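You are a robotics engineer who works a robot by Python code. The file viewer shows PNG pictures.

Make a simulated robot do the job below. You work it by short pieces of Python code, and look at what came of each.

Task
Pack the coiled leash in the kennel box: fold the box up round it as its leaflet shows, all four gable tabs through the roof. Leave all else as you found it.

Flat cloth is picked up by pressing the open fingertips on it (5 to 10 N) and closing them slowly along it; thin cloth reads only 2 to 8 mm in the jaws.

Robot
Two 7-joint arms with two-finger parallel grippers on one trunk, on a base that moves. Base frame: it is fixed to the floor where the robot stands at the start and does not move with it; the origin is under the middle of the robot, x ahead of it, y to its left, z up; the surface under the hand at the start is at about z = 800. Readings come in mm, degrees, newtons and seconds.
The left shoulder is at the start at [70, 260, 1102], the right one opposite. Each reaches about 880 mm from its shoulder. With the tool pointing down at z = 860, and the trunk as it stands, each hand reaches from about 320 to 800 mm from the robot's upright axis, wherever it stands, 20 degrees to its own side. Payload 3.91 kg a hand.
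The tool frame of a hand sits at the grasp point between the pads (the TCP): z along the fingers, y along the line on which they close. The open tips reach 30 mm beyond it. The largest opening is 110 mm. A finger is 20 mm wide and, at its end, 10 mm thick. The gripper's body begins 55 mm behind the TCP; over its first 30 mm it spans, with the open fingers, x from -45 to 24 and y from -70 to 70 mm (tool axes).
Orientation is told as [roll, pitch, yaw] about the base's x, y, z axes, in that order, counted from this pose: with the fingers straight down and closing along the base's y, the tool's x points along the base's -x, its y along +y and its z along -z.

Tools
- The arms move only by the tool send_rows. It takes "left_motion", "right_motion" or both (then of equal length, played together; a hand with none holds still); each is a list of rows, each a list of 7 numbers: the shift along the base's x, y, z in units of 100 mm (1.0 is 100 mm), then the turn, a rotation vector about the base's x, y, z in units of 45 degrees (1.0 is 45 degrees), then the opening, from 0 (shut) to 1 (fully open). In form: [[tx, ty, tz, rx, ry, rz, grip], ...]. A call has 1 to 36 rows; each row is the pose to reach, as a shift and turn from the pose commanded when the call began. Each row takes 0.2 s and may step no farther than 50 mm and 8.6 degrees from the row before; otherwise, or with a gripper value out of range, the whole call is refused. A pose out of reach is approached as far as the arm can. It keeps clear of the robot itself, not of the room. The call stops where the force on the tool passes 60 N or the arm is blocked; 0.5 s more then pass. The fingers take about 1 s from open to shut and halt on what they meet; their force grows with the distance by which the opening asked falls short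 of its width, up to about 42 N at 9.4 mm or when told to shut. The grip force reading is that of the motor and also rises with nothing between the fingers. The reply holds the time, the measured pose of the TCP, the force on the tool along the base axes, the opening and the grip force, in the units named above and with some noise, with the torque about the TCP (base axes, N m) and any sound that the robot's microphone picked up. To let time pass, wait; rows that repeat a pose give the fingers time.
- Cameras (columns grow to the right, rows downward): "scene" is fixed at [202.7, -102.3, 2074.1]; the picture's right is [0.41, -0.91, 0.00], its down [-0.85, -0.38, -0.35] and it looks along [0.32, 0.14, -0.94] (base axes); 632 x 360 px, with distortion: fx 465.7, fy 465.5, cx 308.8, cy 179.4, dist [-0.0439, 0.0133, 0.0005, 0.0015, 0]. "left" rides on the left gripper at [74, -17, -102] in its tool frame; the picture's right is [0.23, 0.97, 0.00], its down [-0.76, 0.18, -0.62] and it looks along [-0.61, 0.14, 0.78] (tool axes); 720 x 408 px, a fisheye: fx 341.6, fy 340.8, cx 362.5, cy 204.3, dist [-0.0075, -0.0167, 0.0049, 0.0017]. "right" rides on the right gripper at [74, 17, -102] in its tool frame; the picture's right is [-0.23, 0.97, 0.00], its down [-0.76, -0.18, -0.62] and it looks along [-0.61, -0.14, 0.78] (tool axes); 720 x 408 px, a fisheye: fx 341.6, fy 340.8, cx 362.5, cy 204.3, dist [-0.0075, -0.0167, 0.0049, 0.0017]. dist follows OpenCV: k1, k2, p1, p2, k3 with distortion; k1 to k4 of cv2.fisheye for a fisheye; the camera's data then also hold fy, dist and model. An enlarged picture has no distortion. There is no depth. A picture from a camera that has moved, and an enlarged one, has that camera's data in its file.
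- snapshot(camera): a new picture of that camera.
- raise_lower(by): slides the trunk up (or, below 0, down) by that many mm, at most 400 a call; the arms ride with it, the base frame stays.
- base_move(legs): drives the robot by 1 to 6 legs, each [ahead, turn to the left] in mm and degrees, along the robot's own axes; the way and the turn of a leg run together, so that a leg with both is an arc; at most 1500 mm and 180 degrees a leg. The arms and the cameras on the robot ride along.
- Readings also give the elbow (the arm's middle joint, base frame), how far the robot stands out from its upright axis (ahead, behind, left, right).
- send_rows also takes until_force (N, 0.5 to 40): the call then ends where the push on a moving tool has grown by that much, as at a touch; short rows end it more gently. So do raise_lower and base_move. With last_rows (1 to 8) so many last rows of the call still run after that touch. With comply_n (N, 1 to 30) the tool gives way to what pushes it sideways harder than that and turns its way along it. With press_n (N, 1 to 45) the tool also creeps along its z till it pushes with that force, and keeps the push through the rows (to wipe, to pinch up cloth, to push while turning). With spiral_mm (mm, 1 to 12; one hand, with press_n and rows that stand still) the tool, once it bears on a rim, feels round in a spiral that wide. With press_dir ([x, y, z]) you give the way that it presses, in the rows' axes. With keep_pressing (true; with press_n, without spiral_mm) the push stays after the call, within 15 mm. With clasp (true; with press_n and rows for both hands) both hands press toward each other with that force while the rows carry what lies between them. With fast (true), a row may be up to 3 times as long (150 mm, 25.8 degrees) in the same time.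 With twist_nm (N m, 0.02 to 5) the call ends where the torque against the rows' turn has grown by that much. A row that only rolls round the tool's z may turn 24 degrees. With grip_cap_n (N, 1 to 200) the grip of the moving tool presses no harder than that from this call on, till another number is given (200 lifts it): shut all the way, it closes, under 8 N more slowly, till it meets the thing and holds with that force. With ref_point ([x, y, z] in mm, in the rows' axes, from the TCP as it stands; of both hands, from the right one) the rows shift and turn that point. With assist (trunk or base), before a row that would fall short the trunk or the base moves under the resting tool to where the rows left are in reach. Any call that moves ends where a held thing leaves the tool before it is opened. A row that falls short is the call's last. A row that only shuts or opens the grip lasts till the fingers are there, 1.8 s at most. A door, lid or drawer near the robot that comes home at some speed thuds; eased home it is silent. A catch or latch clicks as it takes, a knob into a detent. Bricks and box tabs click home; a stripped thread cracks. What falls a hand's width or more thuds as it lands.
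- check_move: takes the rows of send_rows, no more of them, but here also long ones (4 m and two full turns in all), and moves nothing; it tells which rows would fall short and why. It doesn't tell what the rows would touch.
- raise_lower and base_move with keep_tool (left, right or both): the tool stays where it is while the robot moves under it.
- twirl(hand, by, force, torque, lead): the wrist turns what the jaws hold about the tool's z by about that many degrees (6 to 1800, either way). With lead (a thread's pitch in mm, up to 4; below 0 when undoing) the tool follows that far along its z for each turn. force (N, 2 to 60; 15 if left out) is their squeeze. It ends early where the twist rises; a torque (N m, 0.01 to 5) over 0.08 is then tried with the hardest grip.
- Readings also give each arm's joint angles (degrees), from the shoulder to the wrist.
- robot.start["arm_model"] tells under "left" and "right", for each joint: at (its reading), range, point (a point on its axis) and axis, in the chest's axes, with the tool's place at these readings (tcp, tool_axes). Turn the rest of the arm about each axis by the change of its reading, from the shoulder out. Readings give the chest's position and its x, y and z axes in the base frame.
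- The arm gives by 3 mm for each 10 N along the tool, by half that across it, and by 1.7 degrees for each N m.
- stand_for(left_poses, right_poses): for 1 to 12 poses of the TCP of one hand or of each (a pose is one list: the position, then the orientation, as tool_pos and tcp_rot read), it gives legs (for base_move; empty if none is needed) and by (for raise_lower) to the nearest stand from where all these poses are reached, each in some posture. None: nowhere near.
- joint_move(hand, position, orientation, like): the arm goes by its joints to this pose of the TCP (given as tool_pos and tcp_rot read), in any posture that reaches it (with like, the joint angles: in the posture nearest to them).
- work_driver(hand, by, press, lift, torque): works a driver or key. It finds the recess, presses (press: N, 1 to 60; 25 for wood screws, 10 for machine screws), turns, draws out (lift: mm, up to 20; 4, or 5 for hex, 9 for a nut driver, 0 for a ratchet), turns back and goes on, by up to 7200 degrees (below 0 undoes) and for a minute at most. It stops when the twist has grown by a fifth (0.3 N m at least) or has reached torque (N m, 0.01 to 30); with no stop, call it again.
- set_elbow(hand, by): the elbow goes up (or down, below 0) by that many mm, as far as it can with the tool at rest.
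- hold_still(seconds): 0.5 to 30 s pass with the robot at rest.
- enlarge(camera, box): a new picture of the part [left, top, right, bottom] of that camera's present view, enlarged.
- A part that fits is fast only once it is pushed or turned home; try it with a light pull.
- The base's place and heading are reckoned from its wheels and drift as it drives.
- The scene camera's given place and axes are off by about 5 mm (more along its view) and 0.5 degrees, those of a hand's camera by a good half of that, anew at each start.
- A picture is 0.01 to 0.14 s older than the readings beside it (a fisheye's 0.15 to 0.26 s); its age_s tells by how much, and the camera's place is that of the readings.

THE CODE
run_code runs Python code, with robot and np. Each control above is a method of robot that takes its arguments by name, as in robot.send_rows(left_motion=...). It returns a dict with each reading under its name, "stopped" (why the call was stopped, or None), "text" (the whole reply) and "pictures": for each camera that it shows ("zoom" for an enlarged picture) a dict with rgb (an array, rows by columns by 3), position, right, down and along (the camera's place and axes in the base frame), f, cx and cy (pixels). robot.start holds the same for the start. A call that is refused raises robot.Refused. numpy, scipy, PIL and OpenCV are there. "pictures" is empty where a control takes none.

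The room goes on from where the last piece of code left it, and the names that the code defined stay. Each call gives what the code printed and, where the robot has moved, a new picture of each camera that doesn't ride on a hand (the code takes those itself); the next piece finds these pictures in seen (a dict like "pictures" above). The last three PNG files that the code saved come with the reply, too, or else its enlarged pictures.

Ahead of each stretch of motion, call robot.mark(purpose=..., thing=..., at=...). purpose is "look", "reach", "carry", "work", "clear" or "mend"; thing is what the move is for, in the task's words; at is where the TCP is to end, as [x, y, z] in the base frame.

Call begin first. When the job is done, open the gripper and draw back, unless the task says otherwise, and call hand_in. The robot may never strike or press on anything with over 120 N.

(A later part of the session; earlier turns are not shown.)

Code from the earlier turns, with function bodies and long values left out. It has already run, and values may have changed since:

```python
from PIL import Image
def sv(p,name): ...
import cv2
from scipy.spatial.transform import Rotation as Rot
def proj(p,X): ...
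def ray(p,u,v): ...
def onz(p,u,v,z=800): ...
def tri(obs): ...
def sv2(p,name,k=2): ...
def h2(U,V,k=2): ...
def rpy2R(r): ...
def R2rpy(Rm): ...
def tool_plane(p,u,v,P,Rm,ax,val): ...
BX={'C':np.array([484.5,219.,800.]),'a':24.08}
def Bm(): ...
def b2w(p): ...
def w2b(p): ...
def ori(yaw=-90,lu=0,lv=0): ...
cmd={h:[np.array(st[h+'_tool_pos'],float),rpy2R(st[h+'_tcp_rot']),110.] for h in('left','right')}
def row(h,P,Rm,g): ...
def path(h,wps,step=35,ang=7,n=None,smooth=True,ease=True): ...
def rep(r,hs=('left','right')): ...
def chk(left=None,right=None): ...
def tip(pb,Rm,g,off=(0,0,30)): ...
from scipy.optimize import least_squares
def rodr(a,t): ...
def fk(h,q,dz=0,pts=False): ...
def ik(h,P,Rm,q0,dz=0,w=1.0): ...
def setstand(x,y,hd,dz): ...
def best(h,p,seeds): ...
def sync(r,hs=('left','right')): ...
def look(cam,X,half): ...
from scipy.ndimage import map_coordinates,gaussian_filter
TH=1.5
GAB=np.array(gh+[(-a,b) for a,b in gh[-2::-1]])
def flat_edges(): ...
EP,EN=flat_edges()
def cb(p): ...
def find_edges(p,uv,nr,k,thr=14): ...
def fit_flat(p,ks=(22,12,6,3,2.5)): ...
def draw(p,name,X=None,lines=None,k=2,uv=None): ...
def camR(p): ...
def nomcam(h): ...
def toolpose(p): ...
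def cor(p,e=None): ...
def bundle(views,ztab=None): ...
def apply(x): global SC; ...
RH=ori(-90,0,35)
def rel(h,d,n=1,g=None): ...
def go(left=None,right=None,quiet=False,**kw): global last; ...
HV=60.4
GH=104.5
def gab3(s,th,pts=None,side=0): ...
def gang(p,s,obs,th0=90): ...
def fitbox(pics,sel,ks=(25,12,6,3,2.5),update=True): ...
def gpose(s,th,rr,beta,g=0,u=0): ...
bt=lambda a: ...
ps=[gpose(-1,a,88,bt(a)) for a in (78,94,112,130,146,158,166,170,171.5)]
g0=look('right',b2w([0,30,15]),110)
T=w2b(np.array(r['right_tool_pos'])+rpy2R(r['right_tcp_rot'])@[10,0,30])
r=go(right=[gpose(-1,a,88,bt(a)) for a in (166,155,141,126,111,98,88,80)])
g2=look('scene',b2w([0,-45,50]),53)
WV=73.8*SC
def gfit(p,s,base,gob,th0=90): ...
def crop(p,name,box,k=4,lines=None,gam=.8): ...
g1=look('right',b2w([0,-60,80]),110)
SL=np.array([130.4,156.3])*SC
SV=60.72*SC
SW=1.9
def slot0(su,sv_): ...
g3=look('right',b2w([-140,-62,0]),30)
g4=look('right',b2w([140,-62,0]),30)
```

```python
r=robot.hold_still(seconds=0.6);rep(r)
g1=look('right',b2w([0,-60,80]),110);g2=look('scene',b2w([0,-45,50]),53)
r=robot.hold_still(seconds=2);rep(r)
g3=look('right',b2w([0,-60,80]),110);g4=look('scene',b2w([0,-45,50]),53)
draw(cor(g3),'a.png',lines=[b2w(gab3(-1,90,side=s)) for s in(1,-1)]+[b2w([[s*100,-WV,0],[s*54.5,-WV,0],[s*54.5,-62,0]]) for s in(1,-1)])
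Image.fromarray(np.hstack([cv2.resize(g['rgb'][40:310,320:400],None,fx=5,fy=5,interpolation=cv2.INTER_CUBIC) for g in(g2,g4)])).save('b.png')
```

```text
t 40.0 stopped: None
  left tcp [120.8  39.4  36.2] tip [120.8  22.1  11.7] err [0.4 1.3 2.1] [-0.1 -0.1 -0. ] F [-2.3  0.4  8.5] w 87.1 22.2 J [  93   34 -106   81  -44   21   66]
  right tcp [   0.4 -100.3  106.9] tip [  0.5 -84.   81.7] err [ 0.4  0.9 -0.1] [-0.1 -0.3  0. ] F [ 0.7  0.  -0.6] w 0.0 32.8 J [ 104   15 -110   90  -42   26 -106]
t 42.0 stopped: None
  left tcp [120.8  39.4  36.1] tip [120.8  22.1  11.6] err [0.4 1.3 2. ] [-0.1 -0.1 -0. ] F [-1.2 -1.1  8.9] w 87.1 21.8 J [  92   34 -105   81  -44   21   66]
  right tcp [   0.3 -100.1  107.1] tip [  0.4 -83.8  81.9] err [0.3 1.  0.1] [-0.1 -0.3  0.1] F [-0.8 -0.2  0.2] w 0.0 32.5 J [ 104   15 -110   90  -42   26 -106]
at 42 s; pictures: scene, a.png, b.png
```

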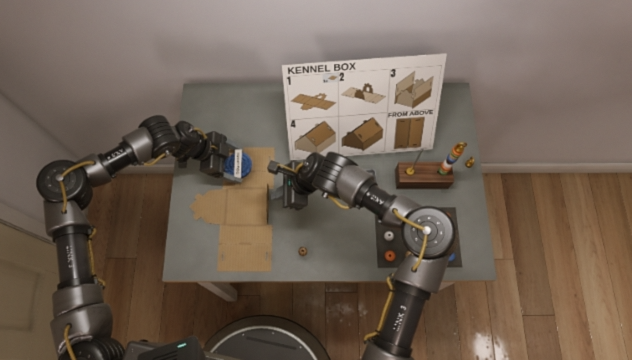

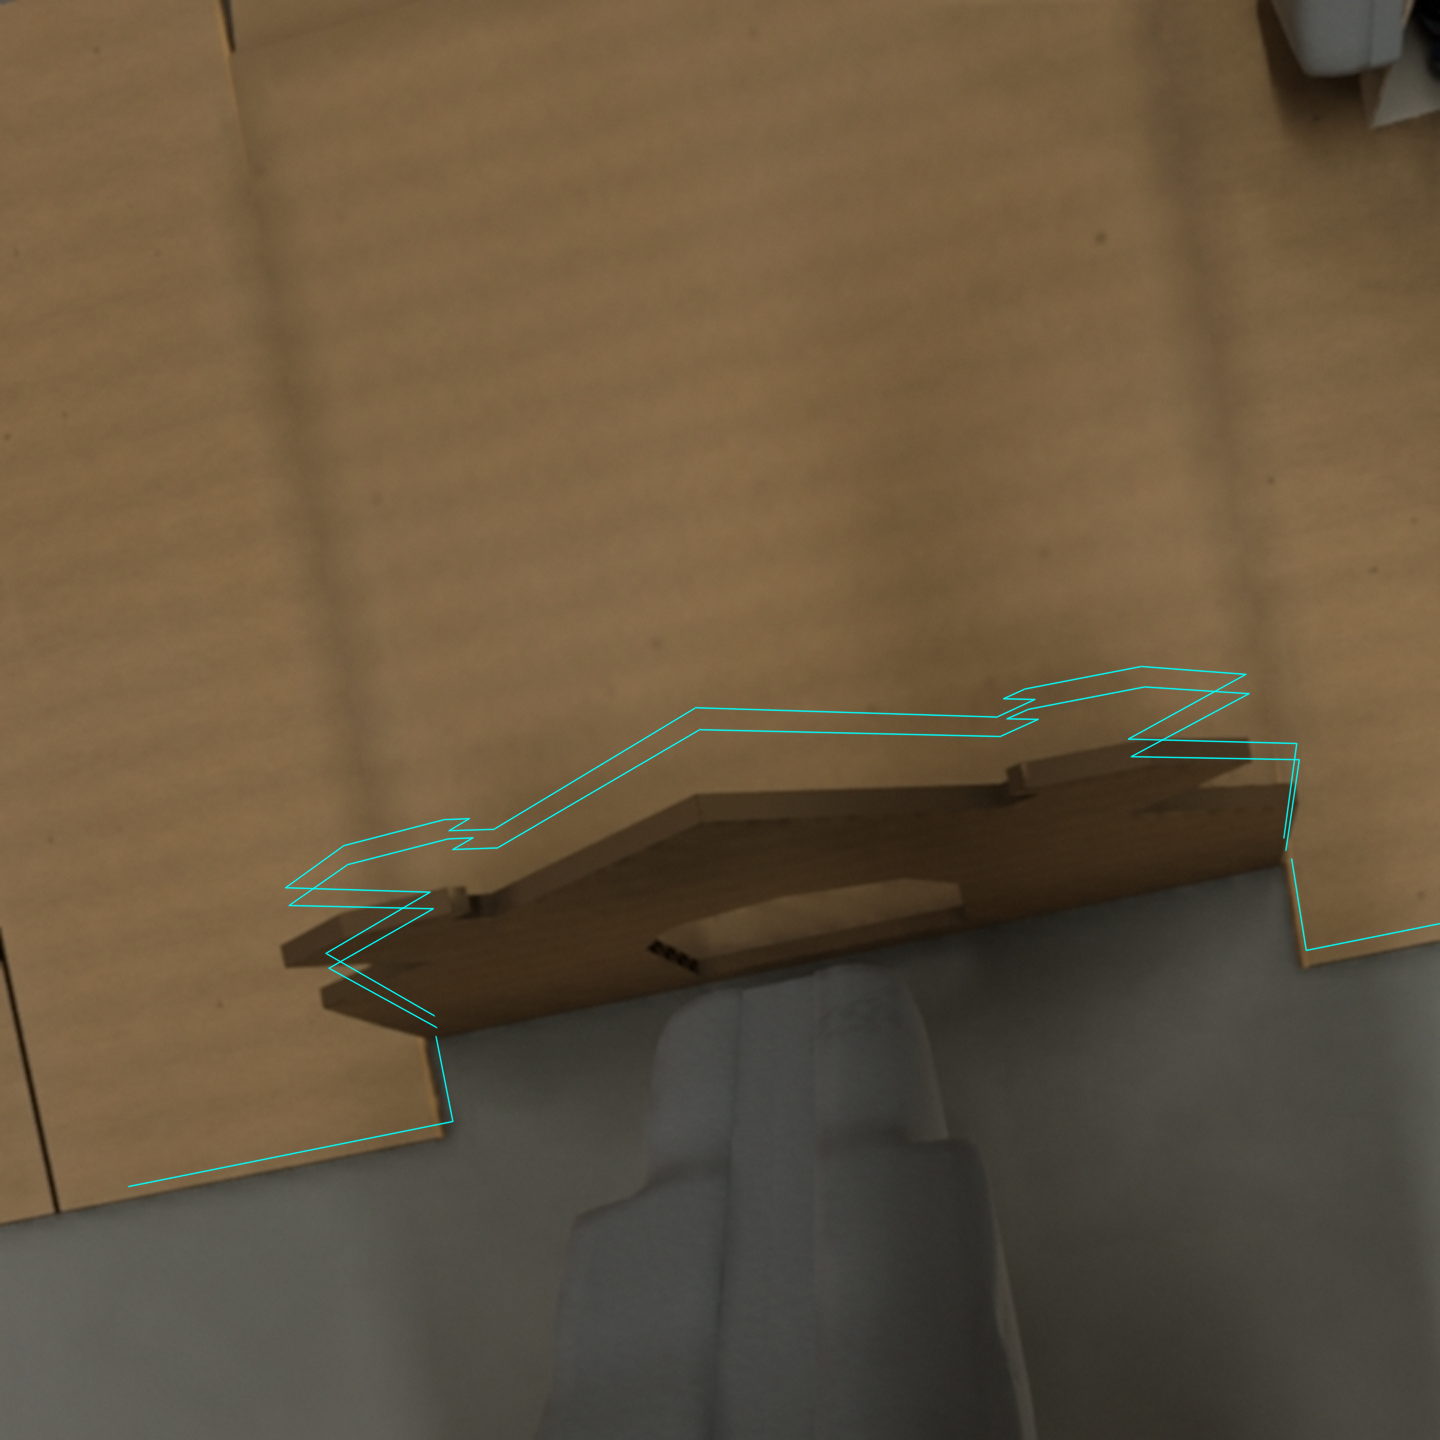

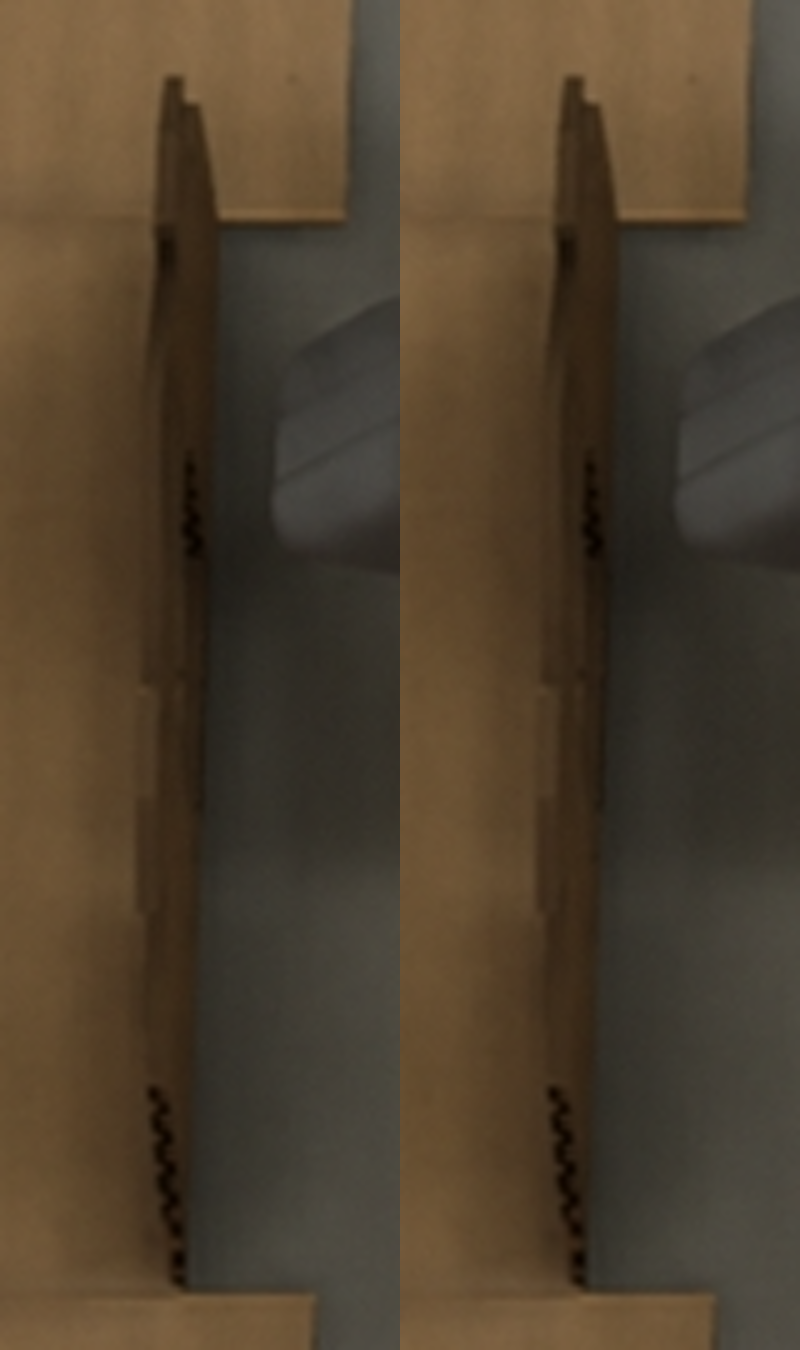

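```python
def atz(p,uv,z): return w2b(onz(cor(p),*uv,z=BX['C'][2]+z))
print([atz(g4,uv,z).round(2) for uv,z in [((354.5,54.8),81.6),((348.9,222),81.6),((389,83.2),1),((383,298.6),1),((355.3,296),3)]])
print([atz(g3,h2(*uv),z).round(2) for uv,z in [((1250,749),81.6),((282,956),81.6),((1303,967),0),((444,1137),0),((698,808),105.3),((440,1036),0)]])
gfit(g3,-1,[((-54.5,-WV,0),h2(444,1137)),((54.5,-WV,0),h2(1301,967))],[((0,GH),0,h2(698,808)),((-40.26,80.7),0,h2(282,956)),((40.26,80.7),0,h2(1250,749))])
# slot distance from the edge, seen closely
q=look('right',b2w([-140,-66,0]),22);sv(q,'a.png')
im=cb(q)
for u in (-135,-145,-150):
    vs=np.arange(-80,-54,.02);uv=proj(cor(q),b2w(np.c_[np.full_like(vs,u),vs,np.full_like(vs,1.7)]));val=map_coordinates(im,[uv[:,1],uv[:,0]],order=1)
    b=val>val.max()*.5;print(vs[1:][b[1:]!=b[:-1]])
```

```text
[array([ 39.77, -63.74,  81.6 ]), array([-40.79, -63.57,  81.6 ]), array([ 54.53, -73.68,   1.  ]), array([-54.77, -73.52,   1.  ]), array([-54.01, -60.42,   3.  ])]
[array([ 39.68, -65.41,  81.6 ]), array([-41.68, -65.19,  81.6 ]), array([ 53.86, -75.04,   0.  ]), array([-56.  , -74.88,   0.  ]), array([ -1.06, -66.34, 105.3 ]), array([-53.9 , -62.14,   0.  ])]
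angle,shift [87.64 -0.91 -1.87  1.36] res [ 0.7 -0.4  0.6 -0.8 -0.1 -0.4  0.7  0.8 -1.1 -0.1]
[-74.84 -63.38 -59.9 ]
[-74.82 -63.36 -59.9 ]
[-74.8  -63.36 -59.86]
at 42 s; pictures: a.png
```

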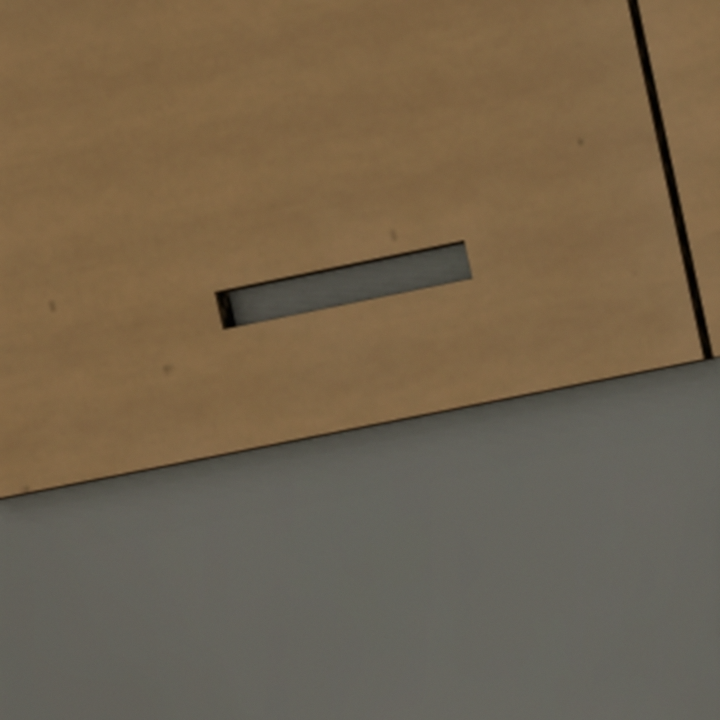

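```python
bt=lambda a:np.interp(a,[100,175],[33,3])
robot.mark(purpose='work',thing='door gable of the kennel box',at=list(gpose(-1,175.4,88,3)[0]))
ps=[gpose(-1,a,88,bt(a)) for a in (90,107,126,144,159,169,174,175.4)]
chk(right=ps)
r=go(right=ps)
T=w2b(np.array(r['right_tool_pos'])+rpy2R(r['right_tcp_rot'])@[10,0,30]);print(T,np.degrees(np.arctan2(T[2]-1.5,-T[1]-HV)))
r=go(right=[gpose(-1,a,88,bt(a)) for a in (169,157,142,126,111,98,88,82)])
r=robot.hold_still(seconds=0.6)
def vprof(p,u,z,v0,v1):
    vs=np.arange(v0,v1,.05);uv=proj(cor(p),b2w(np.c_[np.full_like(vs,u),vs,np.full_like(vs,z)]))
    return vs,map_coordinates(np.asarray(p['rgb'],float)[...,0],[uv[:,1],uv[:,0]],order=1)
g3=look('right',b2w([0,-60,80]),110);g5=look('scene',b2w([0,-45,50]),53)
sv2(g3,'a.png')
Image.fromarray(np.hstack([cv2.resize(g['rgb'][40:310,320:400],None,fx=5,fy=5,interpolation=cv2.INTER_CUBIC) for g in(g4,g5)])).save('b.png')
```

```text
every row is in reach
t 44.0 stopped: None
  left tcp [120.7  39.4  36.1] tip [120.8  22.2  11.6] err [0.3 1.3 2. ] [-0.1 -0.2  0. ] F [ 1.3 -1.3  7.1] w 87.1 22.3 J [  92   34 -106   81  -44   21   66]
  right tcp [ 0.1 15.9 42.4] tip [ 0.1 17.4 12.4] err [0.1 0.2 4.4] [-0.2 -0.   0.1] F [-1.4 -1.7 11.9] w 0.0 32.3 J [ 106  -22 -122   65  -58   30 -100]
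   ["right joints allow a turn about the tool's z of: [290.0, -30.0]"]
[ 0.072376   27.34658072 12.92018831] 172.58465522998267
t 46.0 stopped: None
  left tcp [120.8  39.5  36.1] tip [120.9  22.2  11.6] err [0.4 1.4 2. ] [-0.1 -0.1 -0. ] F [-0.9 -1.6  9.9] w 87.1 21.8 J [  93   34 -105   81  -44   21   66]
  right tcp [  0.6 -98.2 107.8] tip [  0.8 -82.   82.6] err [ 0.6 -0.   0.3] [-0.3 -0.4 -0.1] F [ 0.4 -0.8 -0.8] w 0.0 32.8 J [ 105   15 -110   90  -41   26 -106]
   ["right joints allow a turn about the tool's z of: [290.0, -80.0]"]
at 47 s; pictures: scene, a.png, b.png
```

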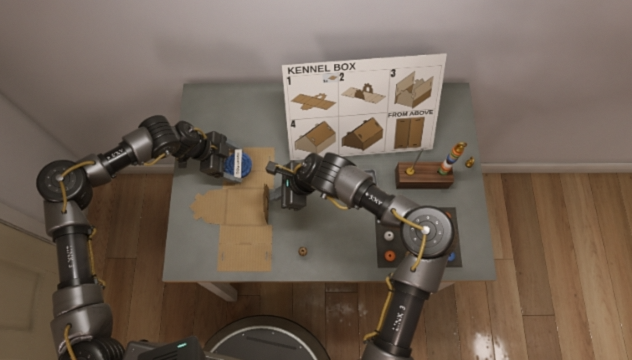

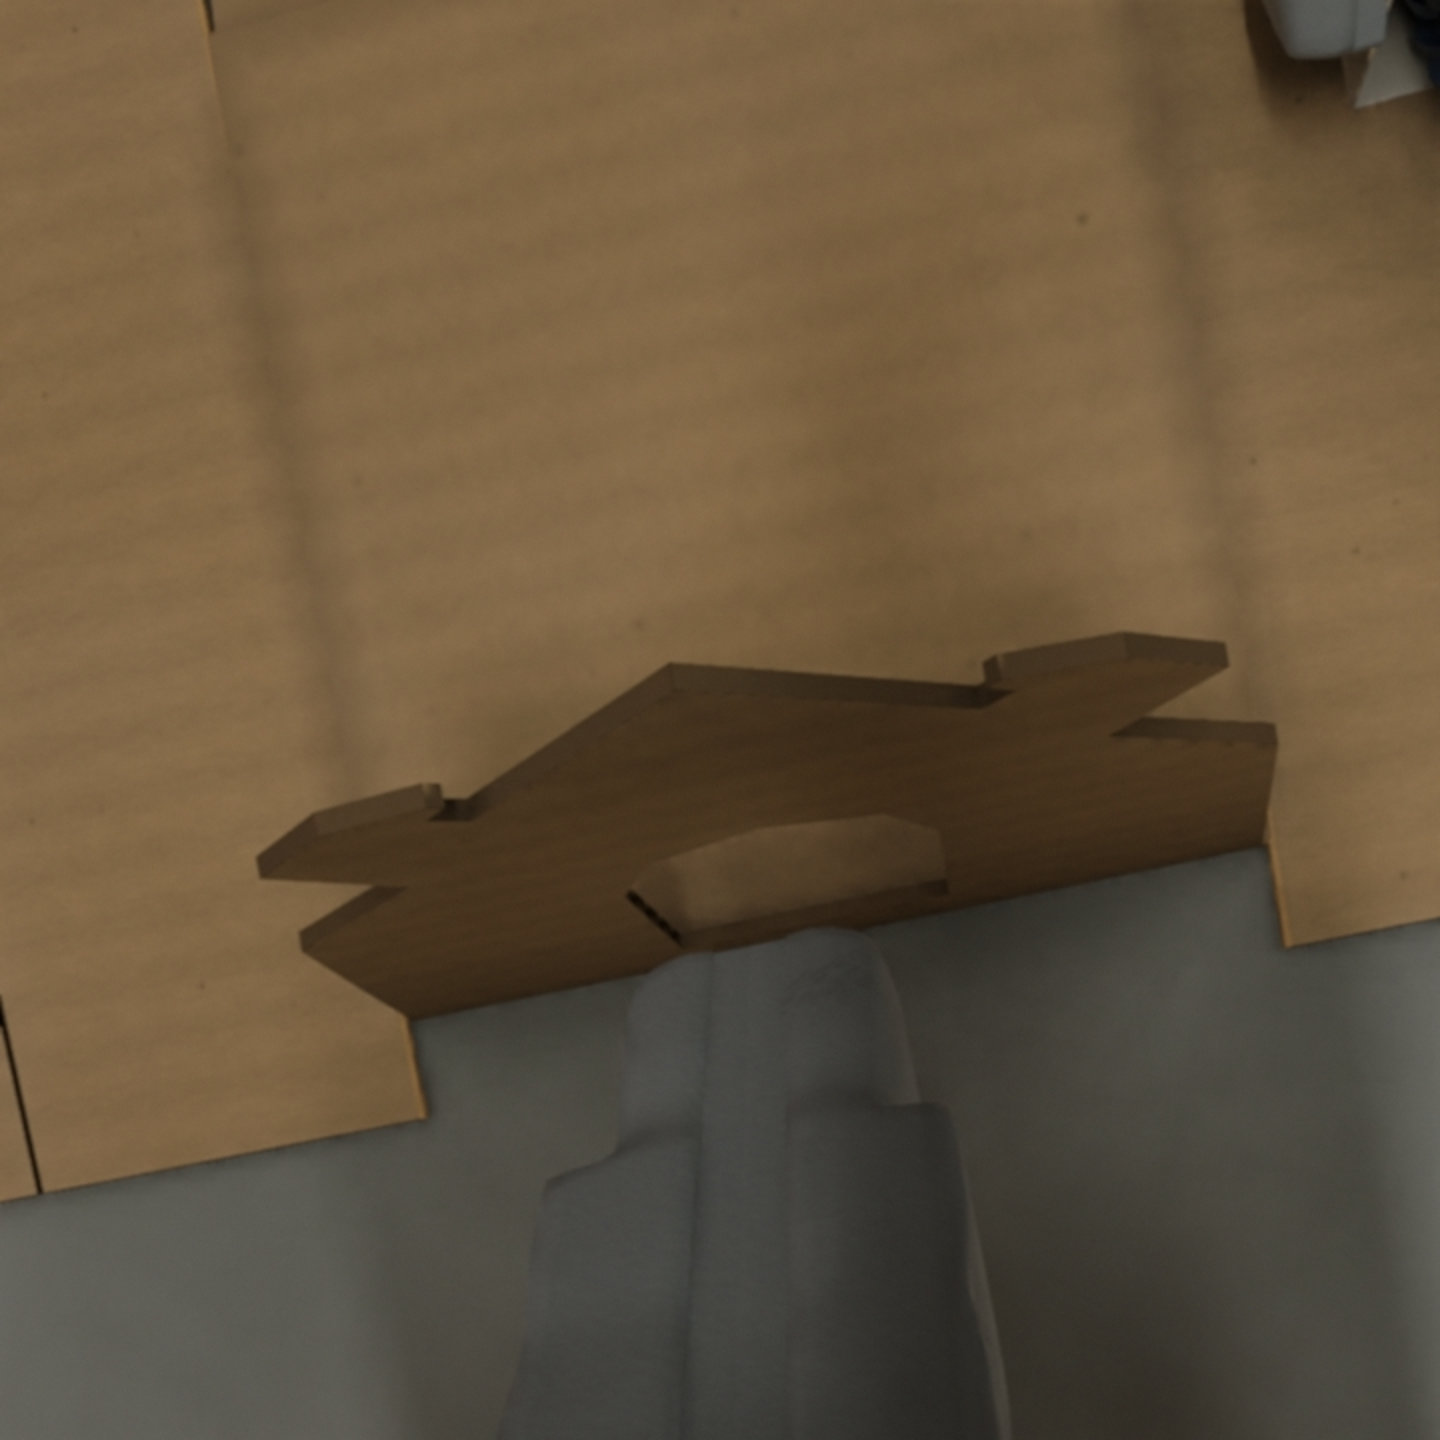

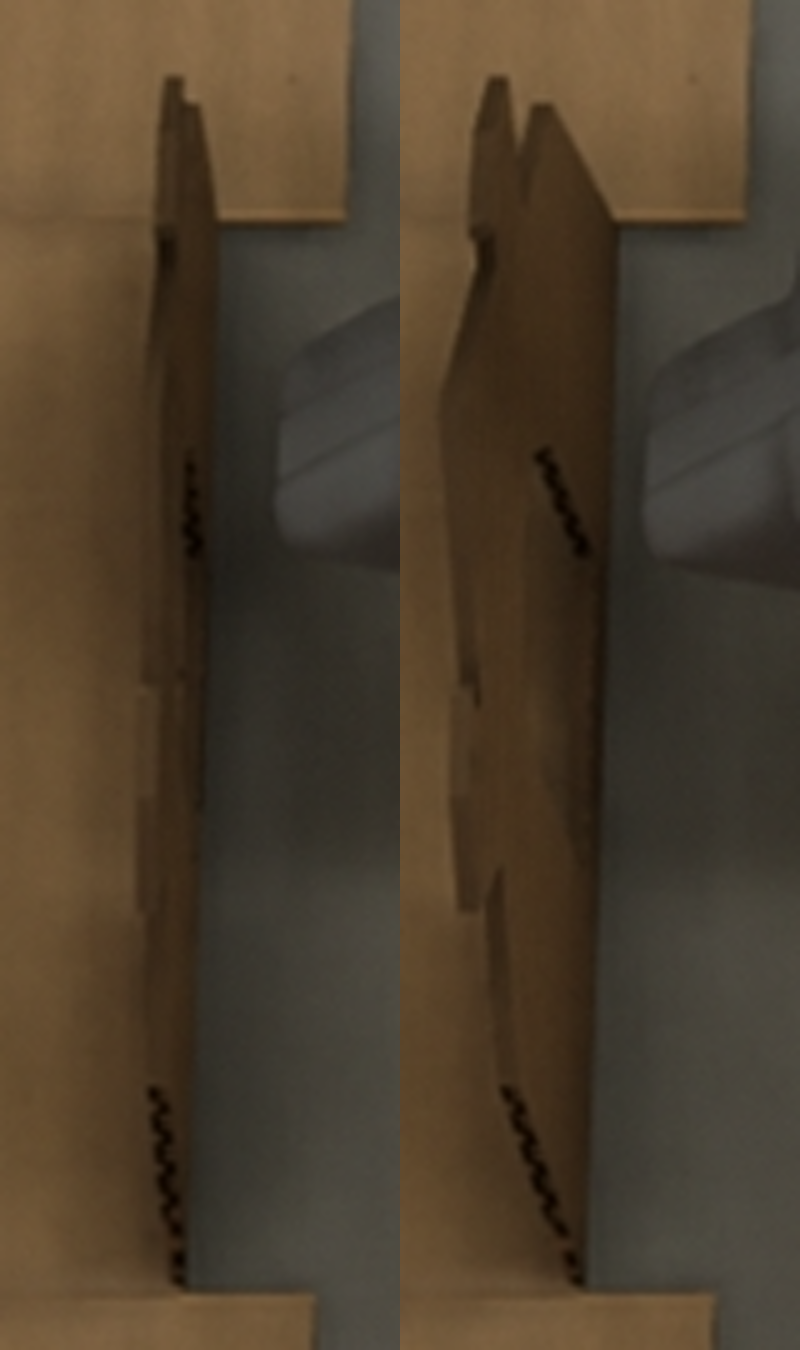

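```python
TH=1.75;HV=60.0
BX['C']=b2w([-0.15,-0.3,0])
RV=ori(-90,0,0)
robot.mark(purpose='work',thing='door gable of the kennel box',at=list(tip([-28,-49.2,80],RV,0)[0]))
ps=path('right',[tip([-14,-80,113],ori(-90,0,-18),0),tip([-26,-42,112],ori(-90,0,-3),0),tip([-28,-40,82],RV,0)],n=8)+[tip([-28,v,80],RV,0) for v in(-44,-47.5,-49.2)]
chk(right=ps)
r=go(right=ps)
r=robot.hold_still(seconds=0.5)
g3=look('right',b2w([0,-60,60]),110);sv(g3,'a.png')
RN=ori(-90,-15,-20)
robot.mark(purpose='reach',thing='near panel of the kennel box, to hold it down',at=list(tip([-88,-20,8],RN,0)[0]))
ps=path('right',[tip([-34,-38,80],RV,0),tip([-80,-25,62],ori(-90,-8,-6),0),tip([-88,-20,14],RN,0)],n=7)
chk(right=ps)
r=go(right=ps)
g6=look('scene',b2w([0,-45,50]),53);sv2(g6,'b.png')
```

```text
every row is in reach
t 49.0 stopped: None
  left tcp [121.1  39.8  36.1] tip [121.1  22.5  11.6] err [0.5 1.4 2. ] [-0.2 -0.1 -0. ] F [-0.6 -0.6  8.6] w 87.1 22.5 J [  93   34 -105   81  -44   21   66]
  right tcp [-27.8 -48.3 110.9] tip [-27.8 -48.3  80.9] err [0.2 0.9 0.9] [0. 0. 0.] F [ 0.2 -0.2  0.1] w 0.0 32.4 J [ 116  -11 -117   83  -61   29  -96]
   ["right joints allow a turn about the tool's z of: [270.0, -90.0]"]
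every row is in reach
t 51.4 stopped: None
  left tcp [121.1  39.8  36.1] tip [121.1  22.5  11.6] err [0.5 1.4 2. ] [-0.2 -0.1 -0. ] F [-0.5 -0.6  9. ] w 87.1 22.1 J [  93   34 -105   81  -44   21   66]
  right tcp [-95.8 -28.   42.2] tip [-88.1 -18.1  14.9] err [-0.2  2.2  1. ] [-0.5 -0.1 -0.3] F [-1.1  0.4 -0.3] w 0.0 32.5 J [ 106    2 -114  115  -46  -13  -82]
   ["right joints allow a turn about the tool's z of: [260.0, -90.0]"]
at 51 s; pictures: scene, a.png, b.png
```

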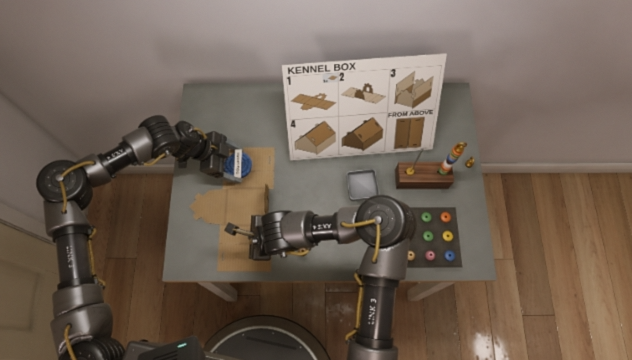

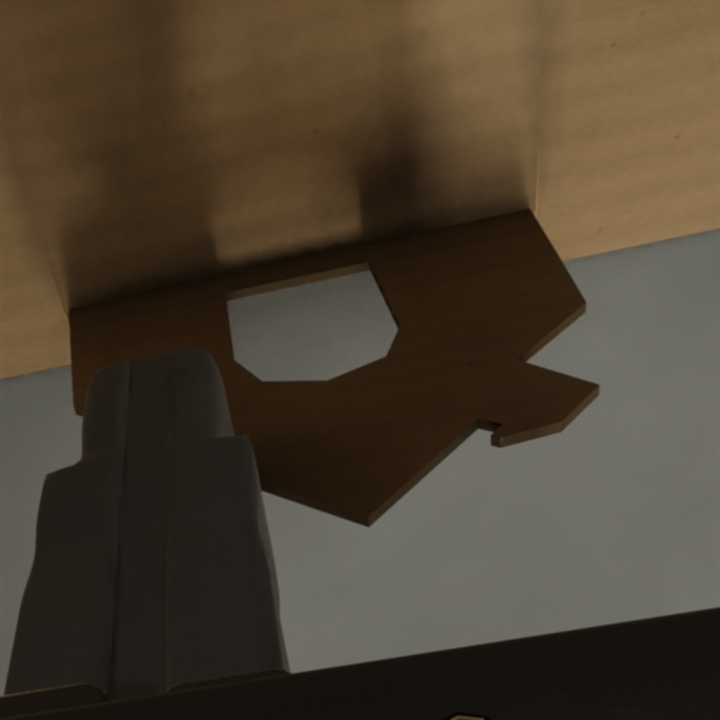

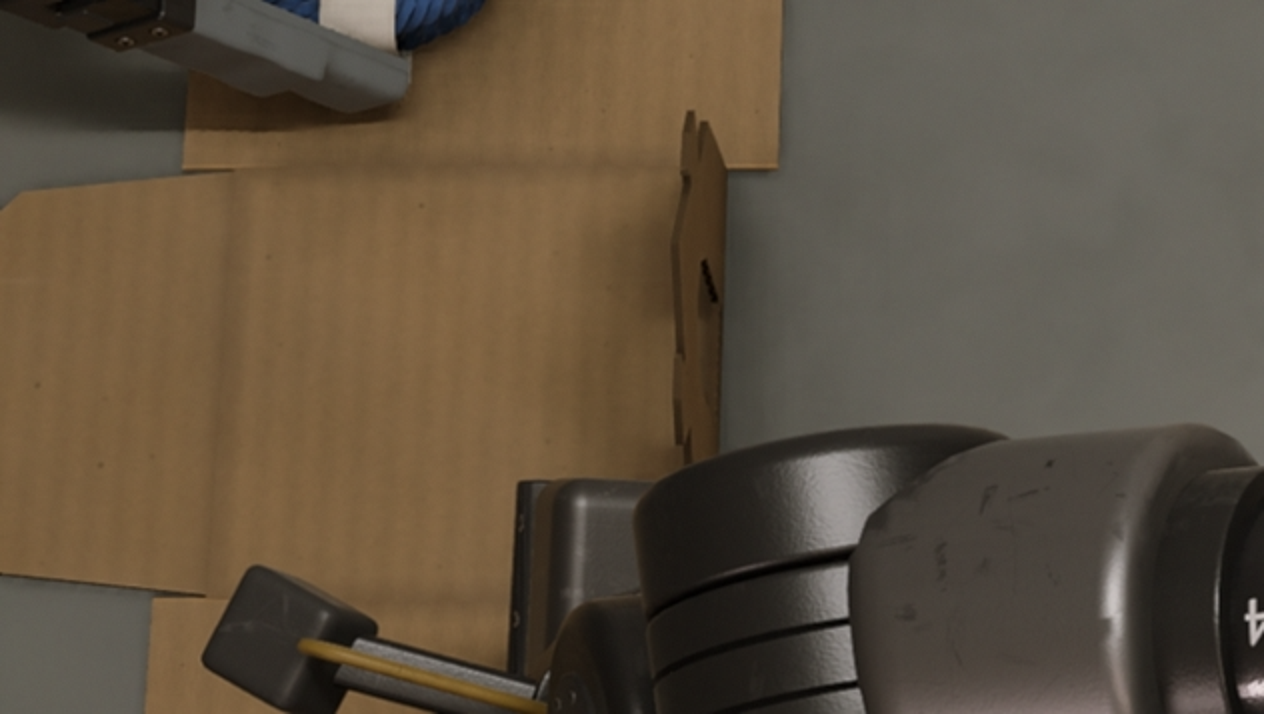

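```python
GB=GAB*SC+[0,0.4];GH=104.9
gfit(g3,-1,[],[((54,1),1,(530,209)),((-54,1),1,(70,310)),((0,GH),1,(369,518)),((0,GH),-1,(369,526)),((40.26,81.1),1,(598,385)),((48.2,52),1,(585,303))])
def tabpos(p,s,us=(35,27,-27,-35)):
    """v of the tab's two edges from the brightness steps, in the box frame"""
    out=[]
    for u in us:
        z=TH/2+np.interp(abs(u),[22.8,31.5,40.3],[91.1,90.1,81.1]);vs,val=vprof(p,u,z,s*60-7,s*60+7)
        g=np.gradient(gaussian_filter(val,3));out.append((u,round(vs[g.argmin()],2),round(vs[g.argmax()],2)))
    return out
for g in (g4,g5,g6):
    vs,val=vprof(g,70,TH,-78,-68);e1=vs[np.gradient(gaussian_filter(val,3)).argmax()];vs,val=vprof(g,60,TH,68,78);e2=vs[np.gradient(gaussian_filter(val,3)).argmin()]
    print(np.array(tabpos(g,-1,(39.5,35,27))).tolist(),e1,e2)
```

```text
angle,shift [90.4   0.91  0.59 -1.04] res [ 1.8 -0.3 -0.8  0.4 -0.8 -1.2  0.3  0.4 -0.4  0.8  0.   0.4]
[[39.5, -64.5, -62.65], [35.0, -65.05, -62.75], [27.0, -57.25, -62.85]] -73.25000000000027 73.1999999999997
[[39.5, -57.5, -55.65], [35.0, -58.15, -55.35], [27.0, -66.0, -55.05]] -72.95000000000029 73.1999999999997
[[39.5, -60.2, -58.1], [35.0, -60.8, -58.2], [27.0, -66.6, -58.2]] -72.90000000000029 73.1999999999997
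at 51 s; pictures: none, as the robot has not moved
```

```python
RN=ori(-90,0,-30)
robot.mark(purpose='reach',thing='near panel of the kennel box, to hold it down',at=list(tip([-125,-25,6.8],RN,90)[0]))
ps=path('right',[tip([-122,-25,17],RN,90)],n=5)+[tip([-125,-25,z],RN,90) for z in(10,6,3,1)]
chk(right=ps)
r=go(right=ps)
RL0=ori(-90,0,-3)
robot.mark(purpose='reach',thing='plain gable of the kennel box',at=list(tip([0,175,0],RL0,0)[0]))
P=cmd['left'][0]
r=go(left=[(P+[0,0,1.8],RH,105)],quiet=True)
ps=path('left',[tip([121,55,52],RH,105),tip([70,135,58],ori(-90,0,15),50),tip([3,180,25],RL0,0),tip([0,180,8],RL0,0)],n=11)
chk(left=ps)
r=go(left=ps)
s1=look('scene',b2w([0,120,0]),53);s2=look('scene',b2w([110,-20,0]),53);sv2(s1,'b.png')
c4=look('left',b2w([0,150,0]),100);sv(c4,'a.png')
```

```text
every row is in reach
t 53.6 stopped: None
  left tcp [121.1  39.8  36.1] tip [121.2  22.5  11.6] err [0.5 1.4 2. ] [-0.2 -0.2  0. ] F [ 0.9 -1.3  7.2] w 87.1 21.9 J [  92   34 -106   81  -44   21   66]
  right tcp [-127.   -38.9   31.6] tip [-127.2  -23.9    5.6] err [-2.   1.1  4.6] [-0.   0.1  0.3] F [-1.5 -1.2 11.4] w 90.2 0.7 J [  99   12 -112  114  -38    1  -91]
   ["right joints allow a turn about the tool's z of: [270.0, -80.0]"]
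every row is in reach
t 57.6 stopped: None
  left tcp [ -1.6 182.1  34.8] tip [ -1.8 183.8   4.8] err [-1.6  3.7 -3.2] [0.2 0.2 0.1] F [-0.2  0.6  0.1] w 40.2 0.0 J [ 109   36 -121  112  -69    7   86]
  right tcp [-127.   -38.8   31.6] tip [-127.1  -23.8    5.6] err [-2.   1.2  4.6] [-0.   0.1  0.3] F [-3.1 -1.8 11.3] w 90.2 0.0 J [  99   12 -112  114  -38    1  -91]
   ["left joints allow a turn about the tool's z of: [260.0, -80.0]"]
at 58 s; pictures: scene, b.png, a.png
```

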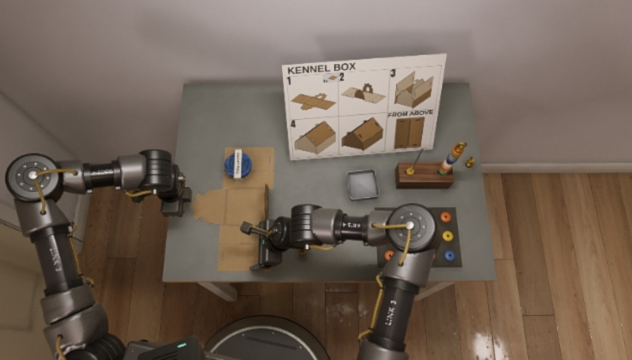

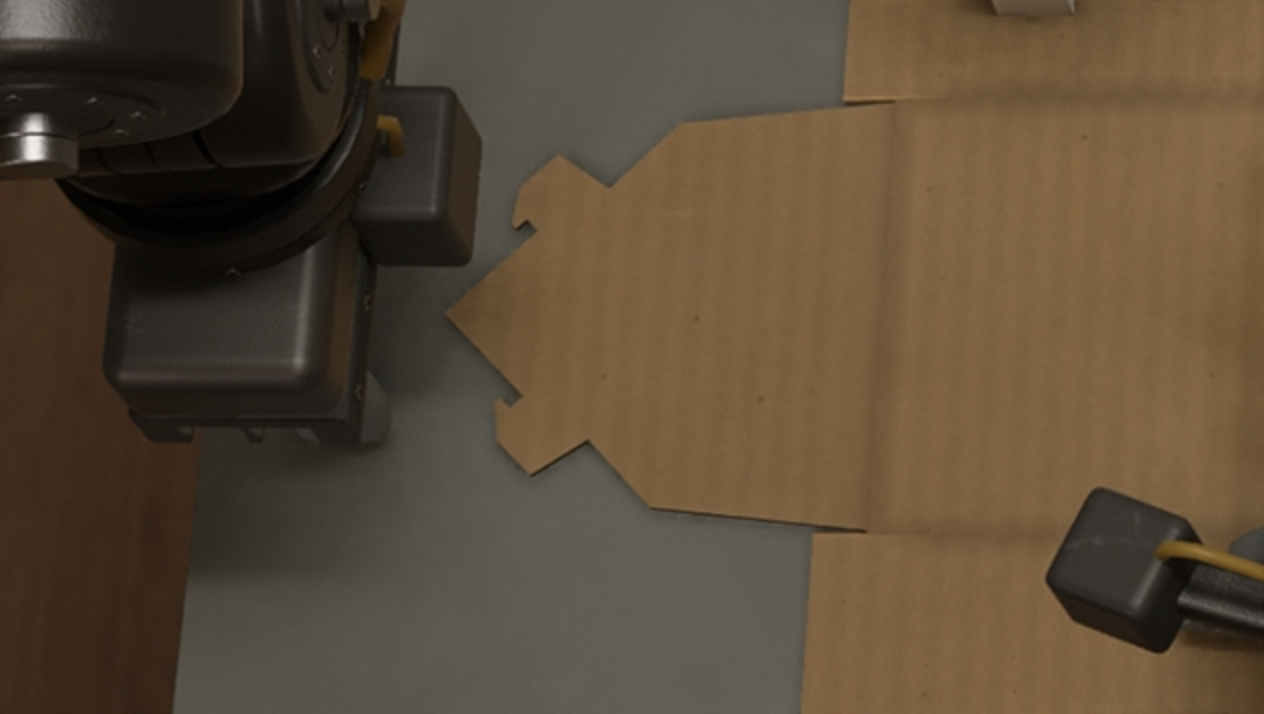

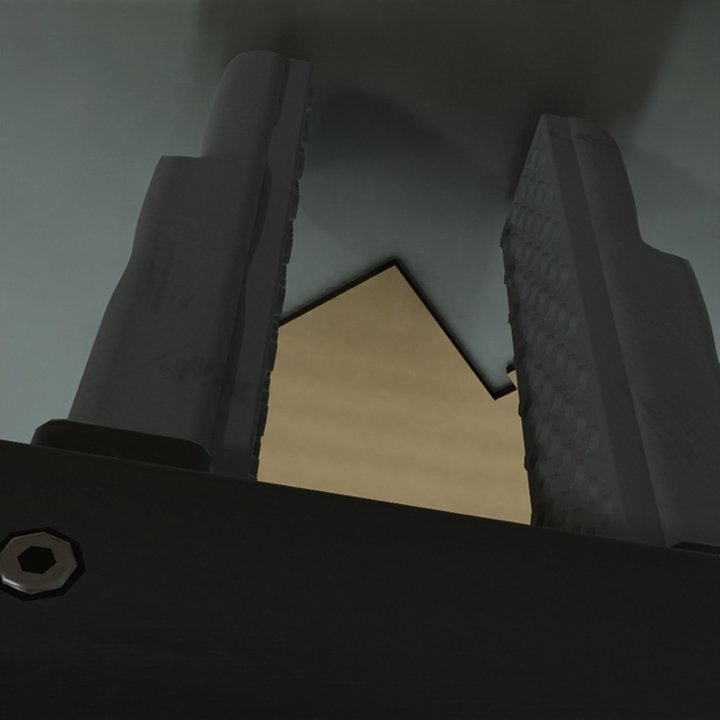

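```python
r=go(left=rel('left',[0,0,0],1,0),grip_cap_n=200)
def truepose(p,sel=None):
    """tool pose corrected by where the flat blank shows in this hand picture (in-plane shift only)"""
    x=fitbox(p,sel,update=False);P,Rm=toolpose(p[0]);t=w2b(P+30*Rm[:,2])
    return Rot.from_euler('z',-x[2],degrees=True).apply(t-[x[0],x[1],0]),t
c4=look('left',b2w([0,120,0]),170);sv(c4,'a.png')
s1=look('scene',b2w([0,120,0]),53);s2=look('scene',b2w([110,-20,0]),53)
fitbox([s1,s2],EP[:,1]>-76,update=False)
print(truepose([c4],EP[:,1]>-76))
```

```text
t 59.2 stopped: None
  left tcp [ -1.3 181.3  36. ] tip [ -1.2 182.9   6. ] err [-1.3  2.8 -2. ] [ 0.1 -0.2  0.1] F [-0.9  1.4 -0.1] w 0.0 22.5 J [ 109   36 -121  112  -69    6   86]
  right tcp [-127.   -38.8   31.6] tip [-127.1  -23.8    5.6] err [-2.   1.2  4.6] [-0.   0.1  0.3] F [-2.5 -1.6 11.4] w 90.2 1.0 J [  99   12 -112  114  -38    1  -91]
   ["left joints allow a turn about the tool's z of: [260.0, -80.0]"]
box shift [-0.07  0.32 -0.13] 142 142
box shift [0.25 0.11 0.41] 10 11
(array([ -0.94902373, 184.00637358,   6.21830333]), array([ -1.99521274, 184.10094431,   6.21830333]))
at 59 s; pictures: scene, a.png
```

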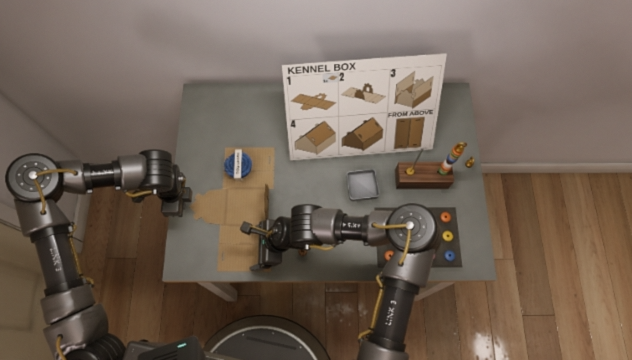

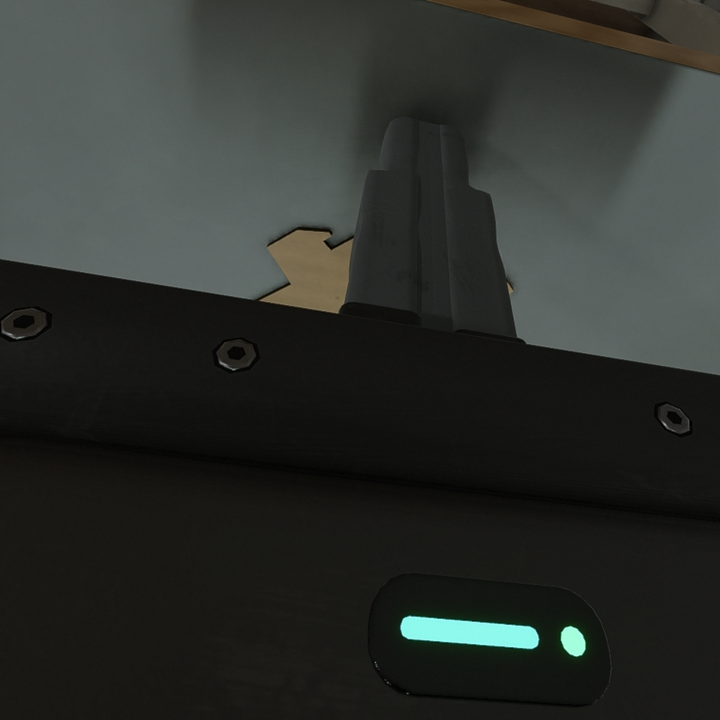

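```python
cmd['left']=list(tip([-1.3,183.5,5.7],RL0,0))
robot.mark(purpose='work',thing='plain gable of the kennel box',at=list(gpose(1,172,66,4)[0]))
r=go(left=[tip([0,v,z],RL0,0) for v,z in[(180,2),(178,-0.8),(175.5,-1),(173.8,-1),(172.8,-1)]],right=[tip([-125,-25,z],RN,90) for z in(0,-1.5,-2.5,-3,-3)])
```

```text
t 60.3 stopped: None
  left tcp [ -1.2 174.3  30. ] tip [ -1.1 176.2   0.1] err [-1.2  3.1  1. ] [ 0.5 -0.3  0.2] F [0.2 8.4 7.9] w 0.0 22.5 J [ 108   34 -121  112  -69    6   86]
  right tcp [-127.   -39.    31.5] tip [-127.1  -23.9    5.6] err [-2.   1.   8.5] [0.2 0.  0.2] F [-2.  -2.5 21.2] w 90.2 0.8 J [  99   12 -112  114  -38    1  -91]
   ["left joints allow a turn about the tool's z of: [260.0, -80.0]", "right joints allow a turn about the tool's z of: [270.0, -80.0]"]
at 60 s; pictures: scene
```

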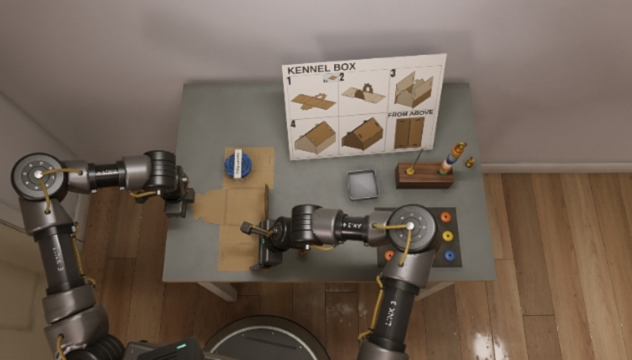

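```python
ps=[tip([0,172.8,0.4],RL0,0),tip([0,172.8,1.2],RL0,0)]+[gpose(1,th,102.6,-3+max(0,th-12)*0.4) for th in [2,5,10,16,23,30,37,43]]
r=go(left=ps)
s1=look('scene',b2w([0,90,30]),53);sv2(s1,'b.png')
```

```text
t 63.6 stopped: None
  left tcp [  1.6 149.7  97.3] tip [  1.7 145.   67.7] err [ 1.6 -0.7 -0.9] [ 0.4 -0.1  0.1] F [-0.1  0.7 -0.1] w 0.0 22.7 J [ 114   41 -115  114  -66   13   85]
  right tcp [-126.9  -39.1   31.4] tip [-127.   -23.9    5.5] err [-1.9  0.9  8.4] [0.3 0.  0.2] F [-2.5 -0.5 20.6] w 90.2 0.7 J [  99   12 -112  114  -38    1  -91]
   ["left joints allow a turn about the tool's z of: [260.0, -90.0]"]
at 64 s; pictures: scene, b.png
```

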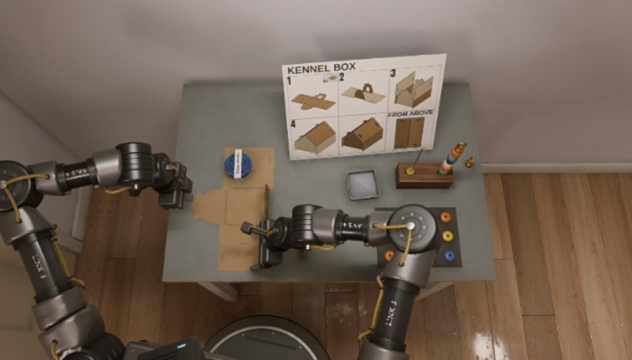

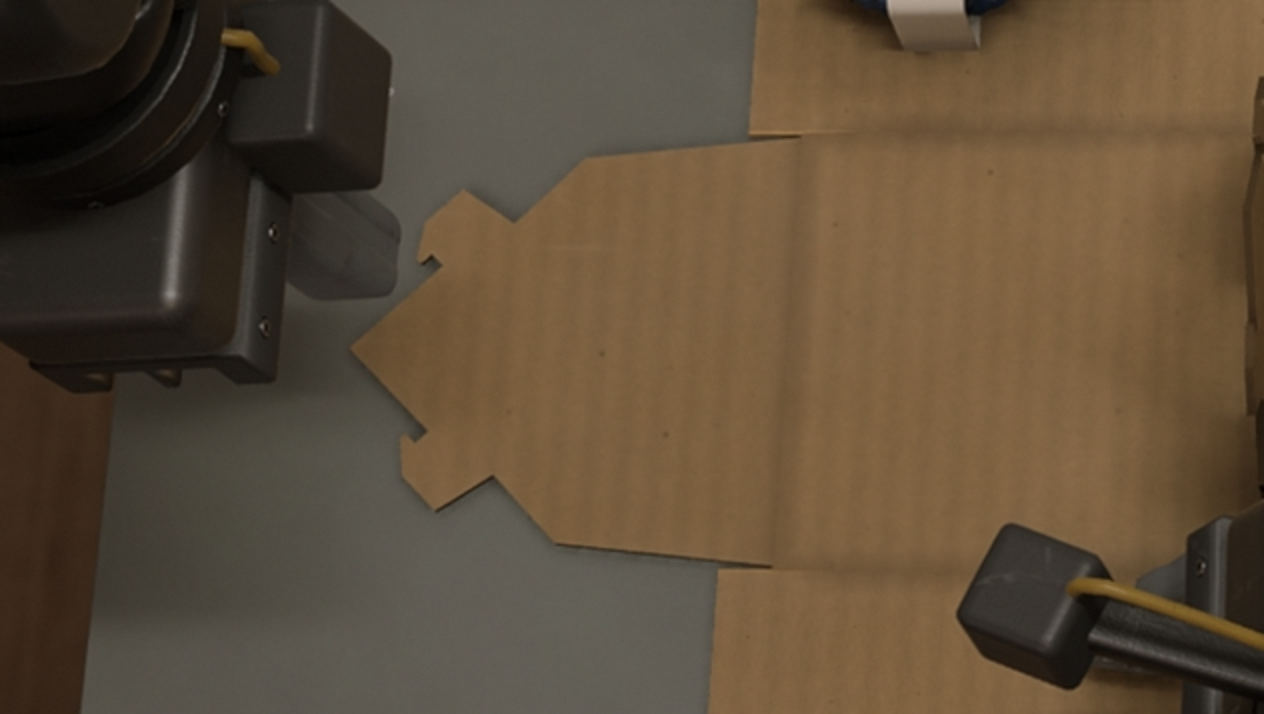

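```python
s1=look('scene',b2w([0,120,0]),53);s2=look('scene',b2w([110,-20,0]),53);s3=look('scene',b2w([-120,40,0]),53)
fitbox([s1,s2,s3],(EP[:,1]>-76)&(EP[:,1]<76),update=False)
fitbox([s1,s2,s3],(EP[:,1]>76),update=False)
print(atz(look('scene',b2w([0,90,30]),53),h2(351,348),TH))
c=look('right',b2w([0,150,0]),60);sv(c,'a.png')
c=look('left',b2w([0,150,0]),90);sv(c,'b.png')
```

```text
box shift [ 0.32  0.2  -0.17] 136 137
box shift [-0.05  0.19 -0.18] 65 65
[  0.41854777 164.83646106   1.75      ]
at 64 s; pictures: a.png, b.png
```

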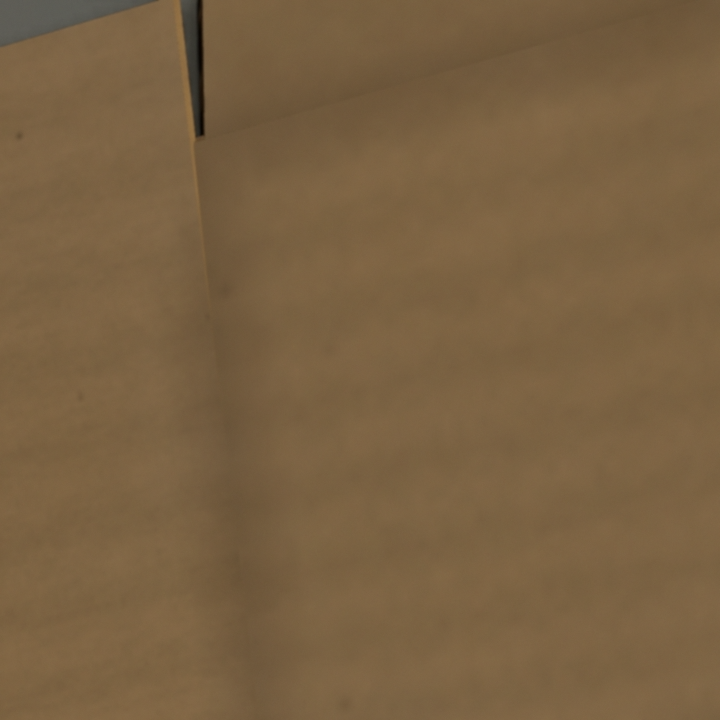

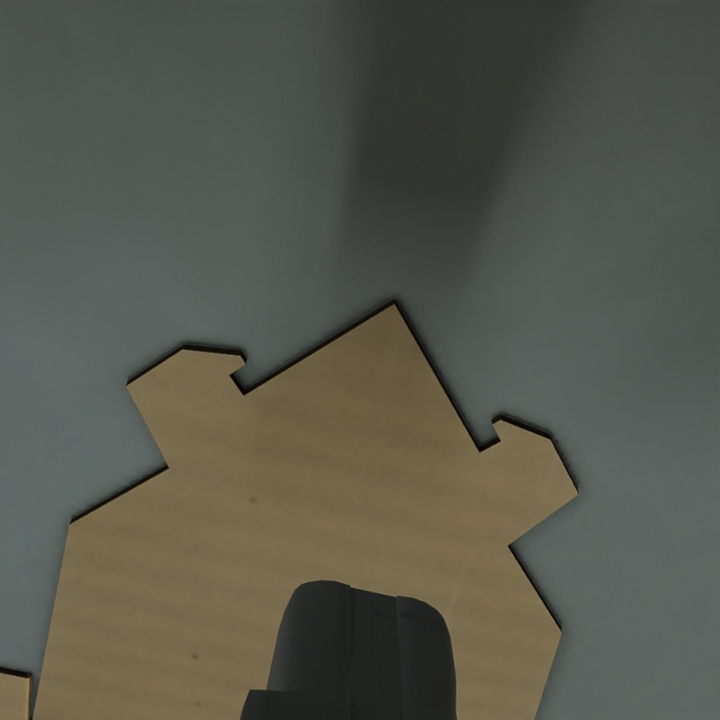

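```python
robot.mark(purpose='mend',thing='plain gable of the kennel box',at=list(tip([0,172,0],RL0,0)[0]))
ps=path('left',[tip([0,168,30],RL0,0),tip([0,178,4],RL0,0)],n=4)+[tip([0,v,z],RL0,0) for v,z in[(177.5,1),(176.5,0.4),(174.5,0.3),(172.5,0.3),(171.5,0.3)]]
r=go(left=ps)
s1=look('scene',b2w([0,120,0]),53);s2=look('scene',b2w([110,-20,0]),53);s3=look('scene',b2w([-120,40,0]),53)
fitbox([s1,s2,s3],(EP[:,1]>-76),update=False)
c=look('scene',b2w([0,160,0]),53);crop(c,'a.png',[220,100,420,260],5)
```

```text
t 65.8 stopped: None
  left tcp [  1.  172.   29.5] tip [  1.  173.7  -0.5] err [ 1.   2.1 -0.8] [0.2 0.  0.1] F [-1.6  3.5  1.1] w 0.0 22.3 J [ 108   34 -121  111  -69    6   86]
  right tcp [-126.9  -39.1   31.5] tip [-127.   -23.9    5.6] err [-1.9  0.9  8.5] [0.3 0.  0.2] F [-2.8 -1.3 20.8] w 90.2 0.7 J [  99   12 -112  114  -38    1  -91]
   ["left joints allow a turn about the tool's z of: [260.0, -80.0]"]
box shift [ 0.22  0.18 -0.14] 192 197
at 66 s; pictures: scene, a.png
```

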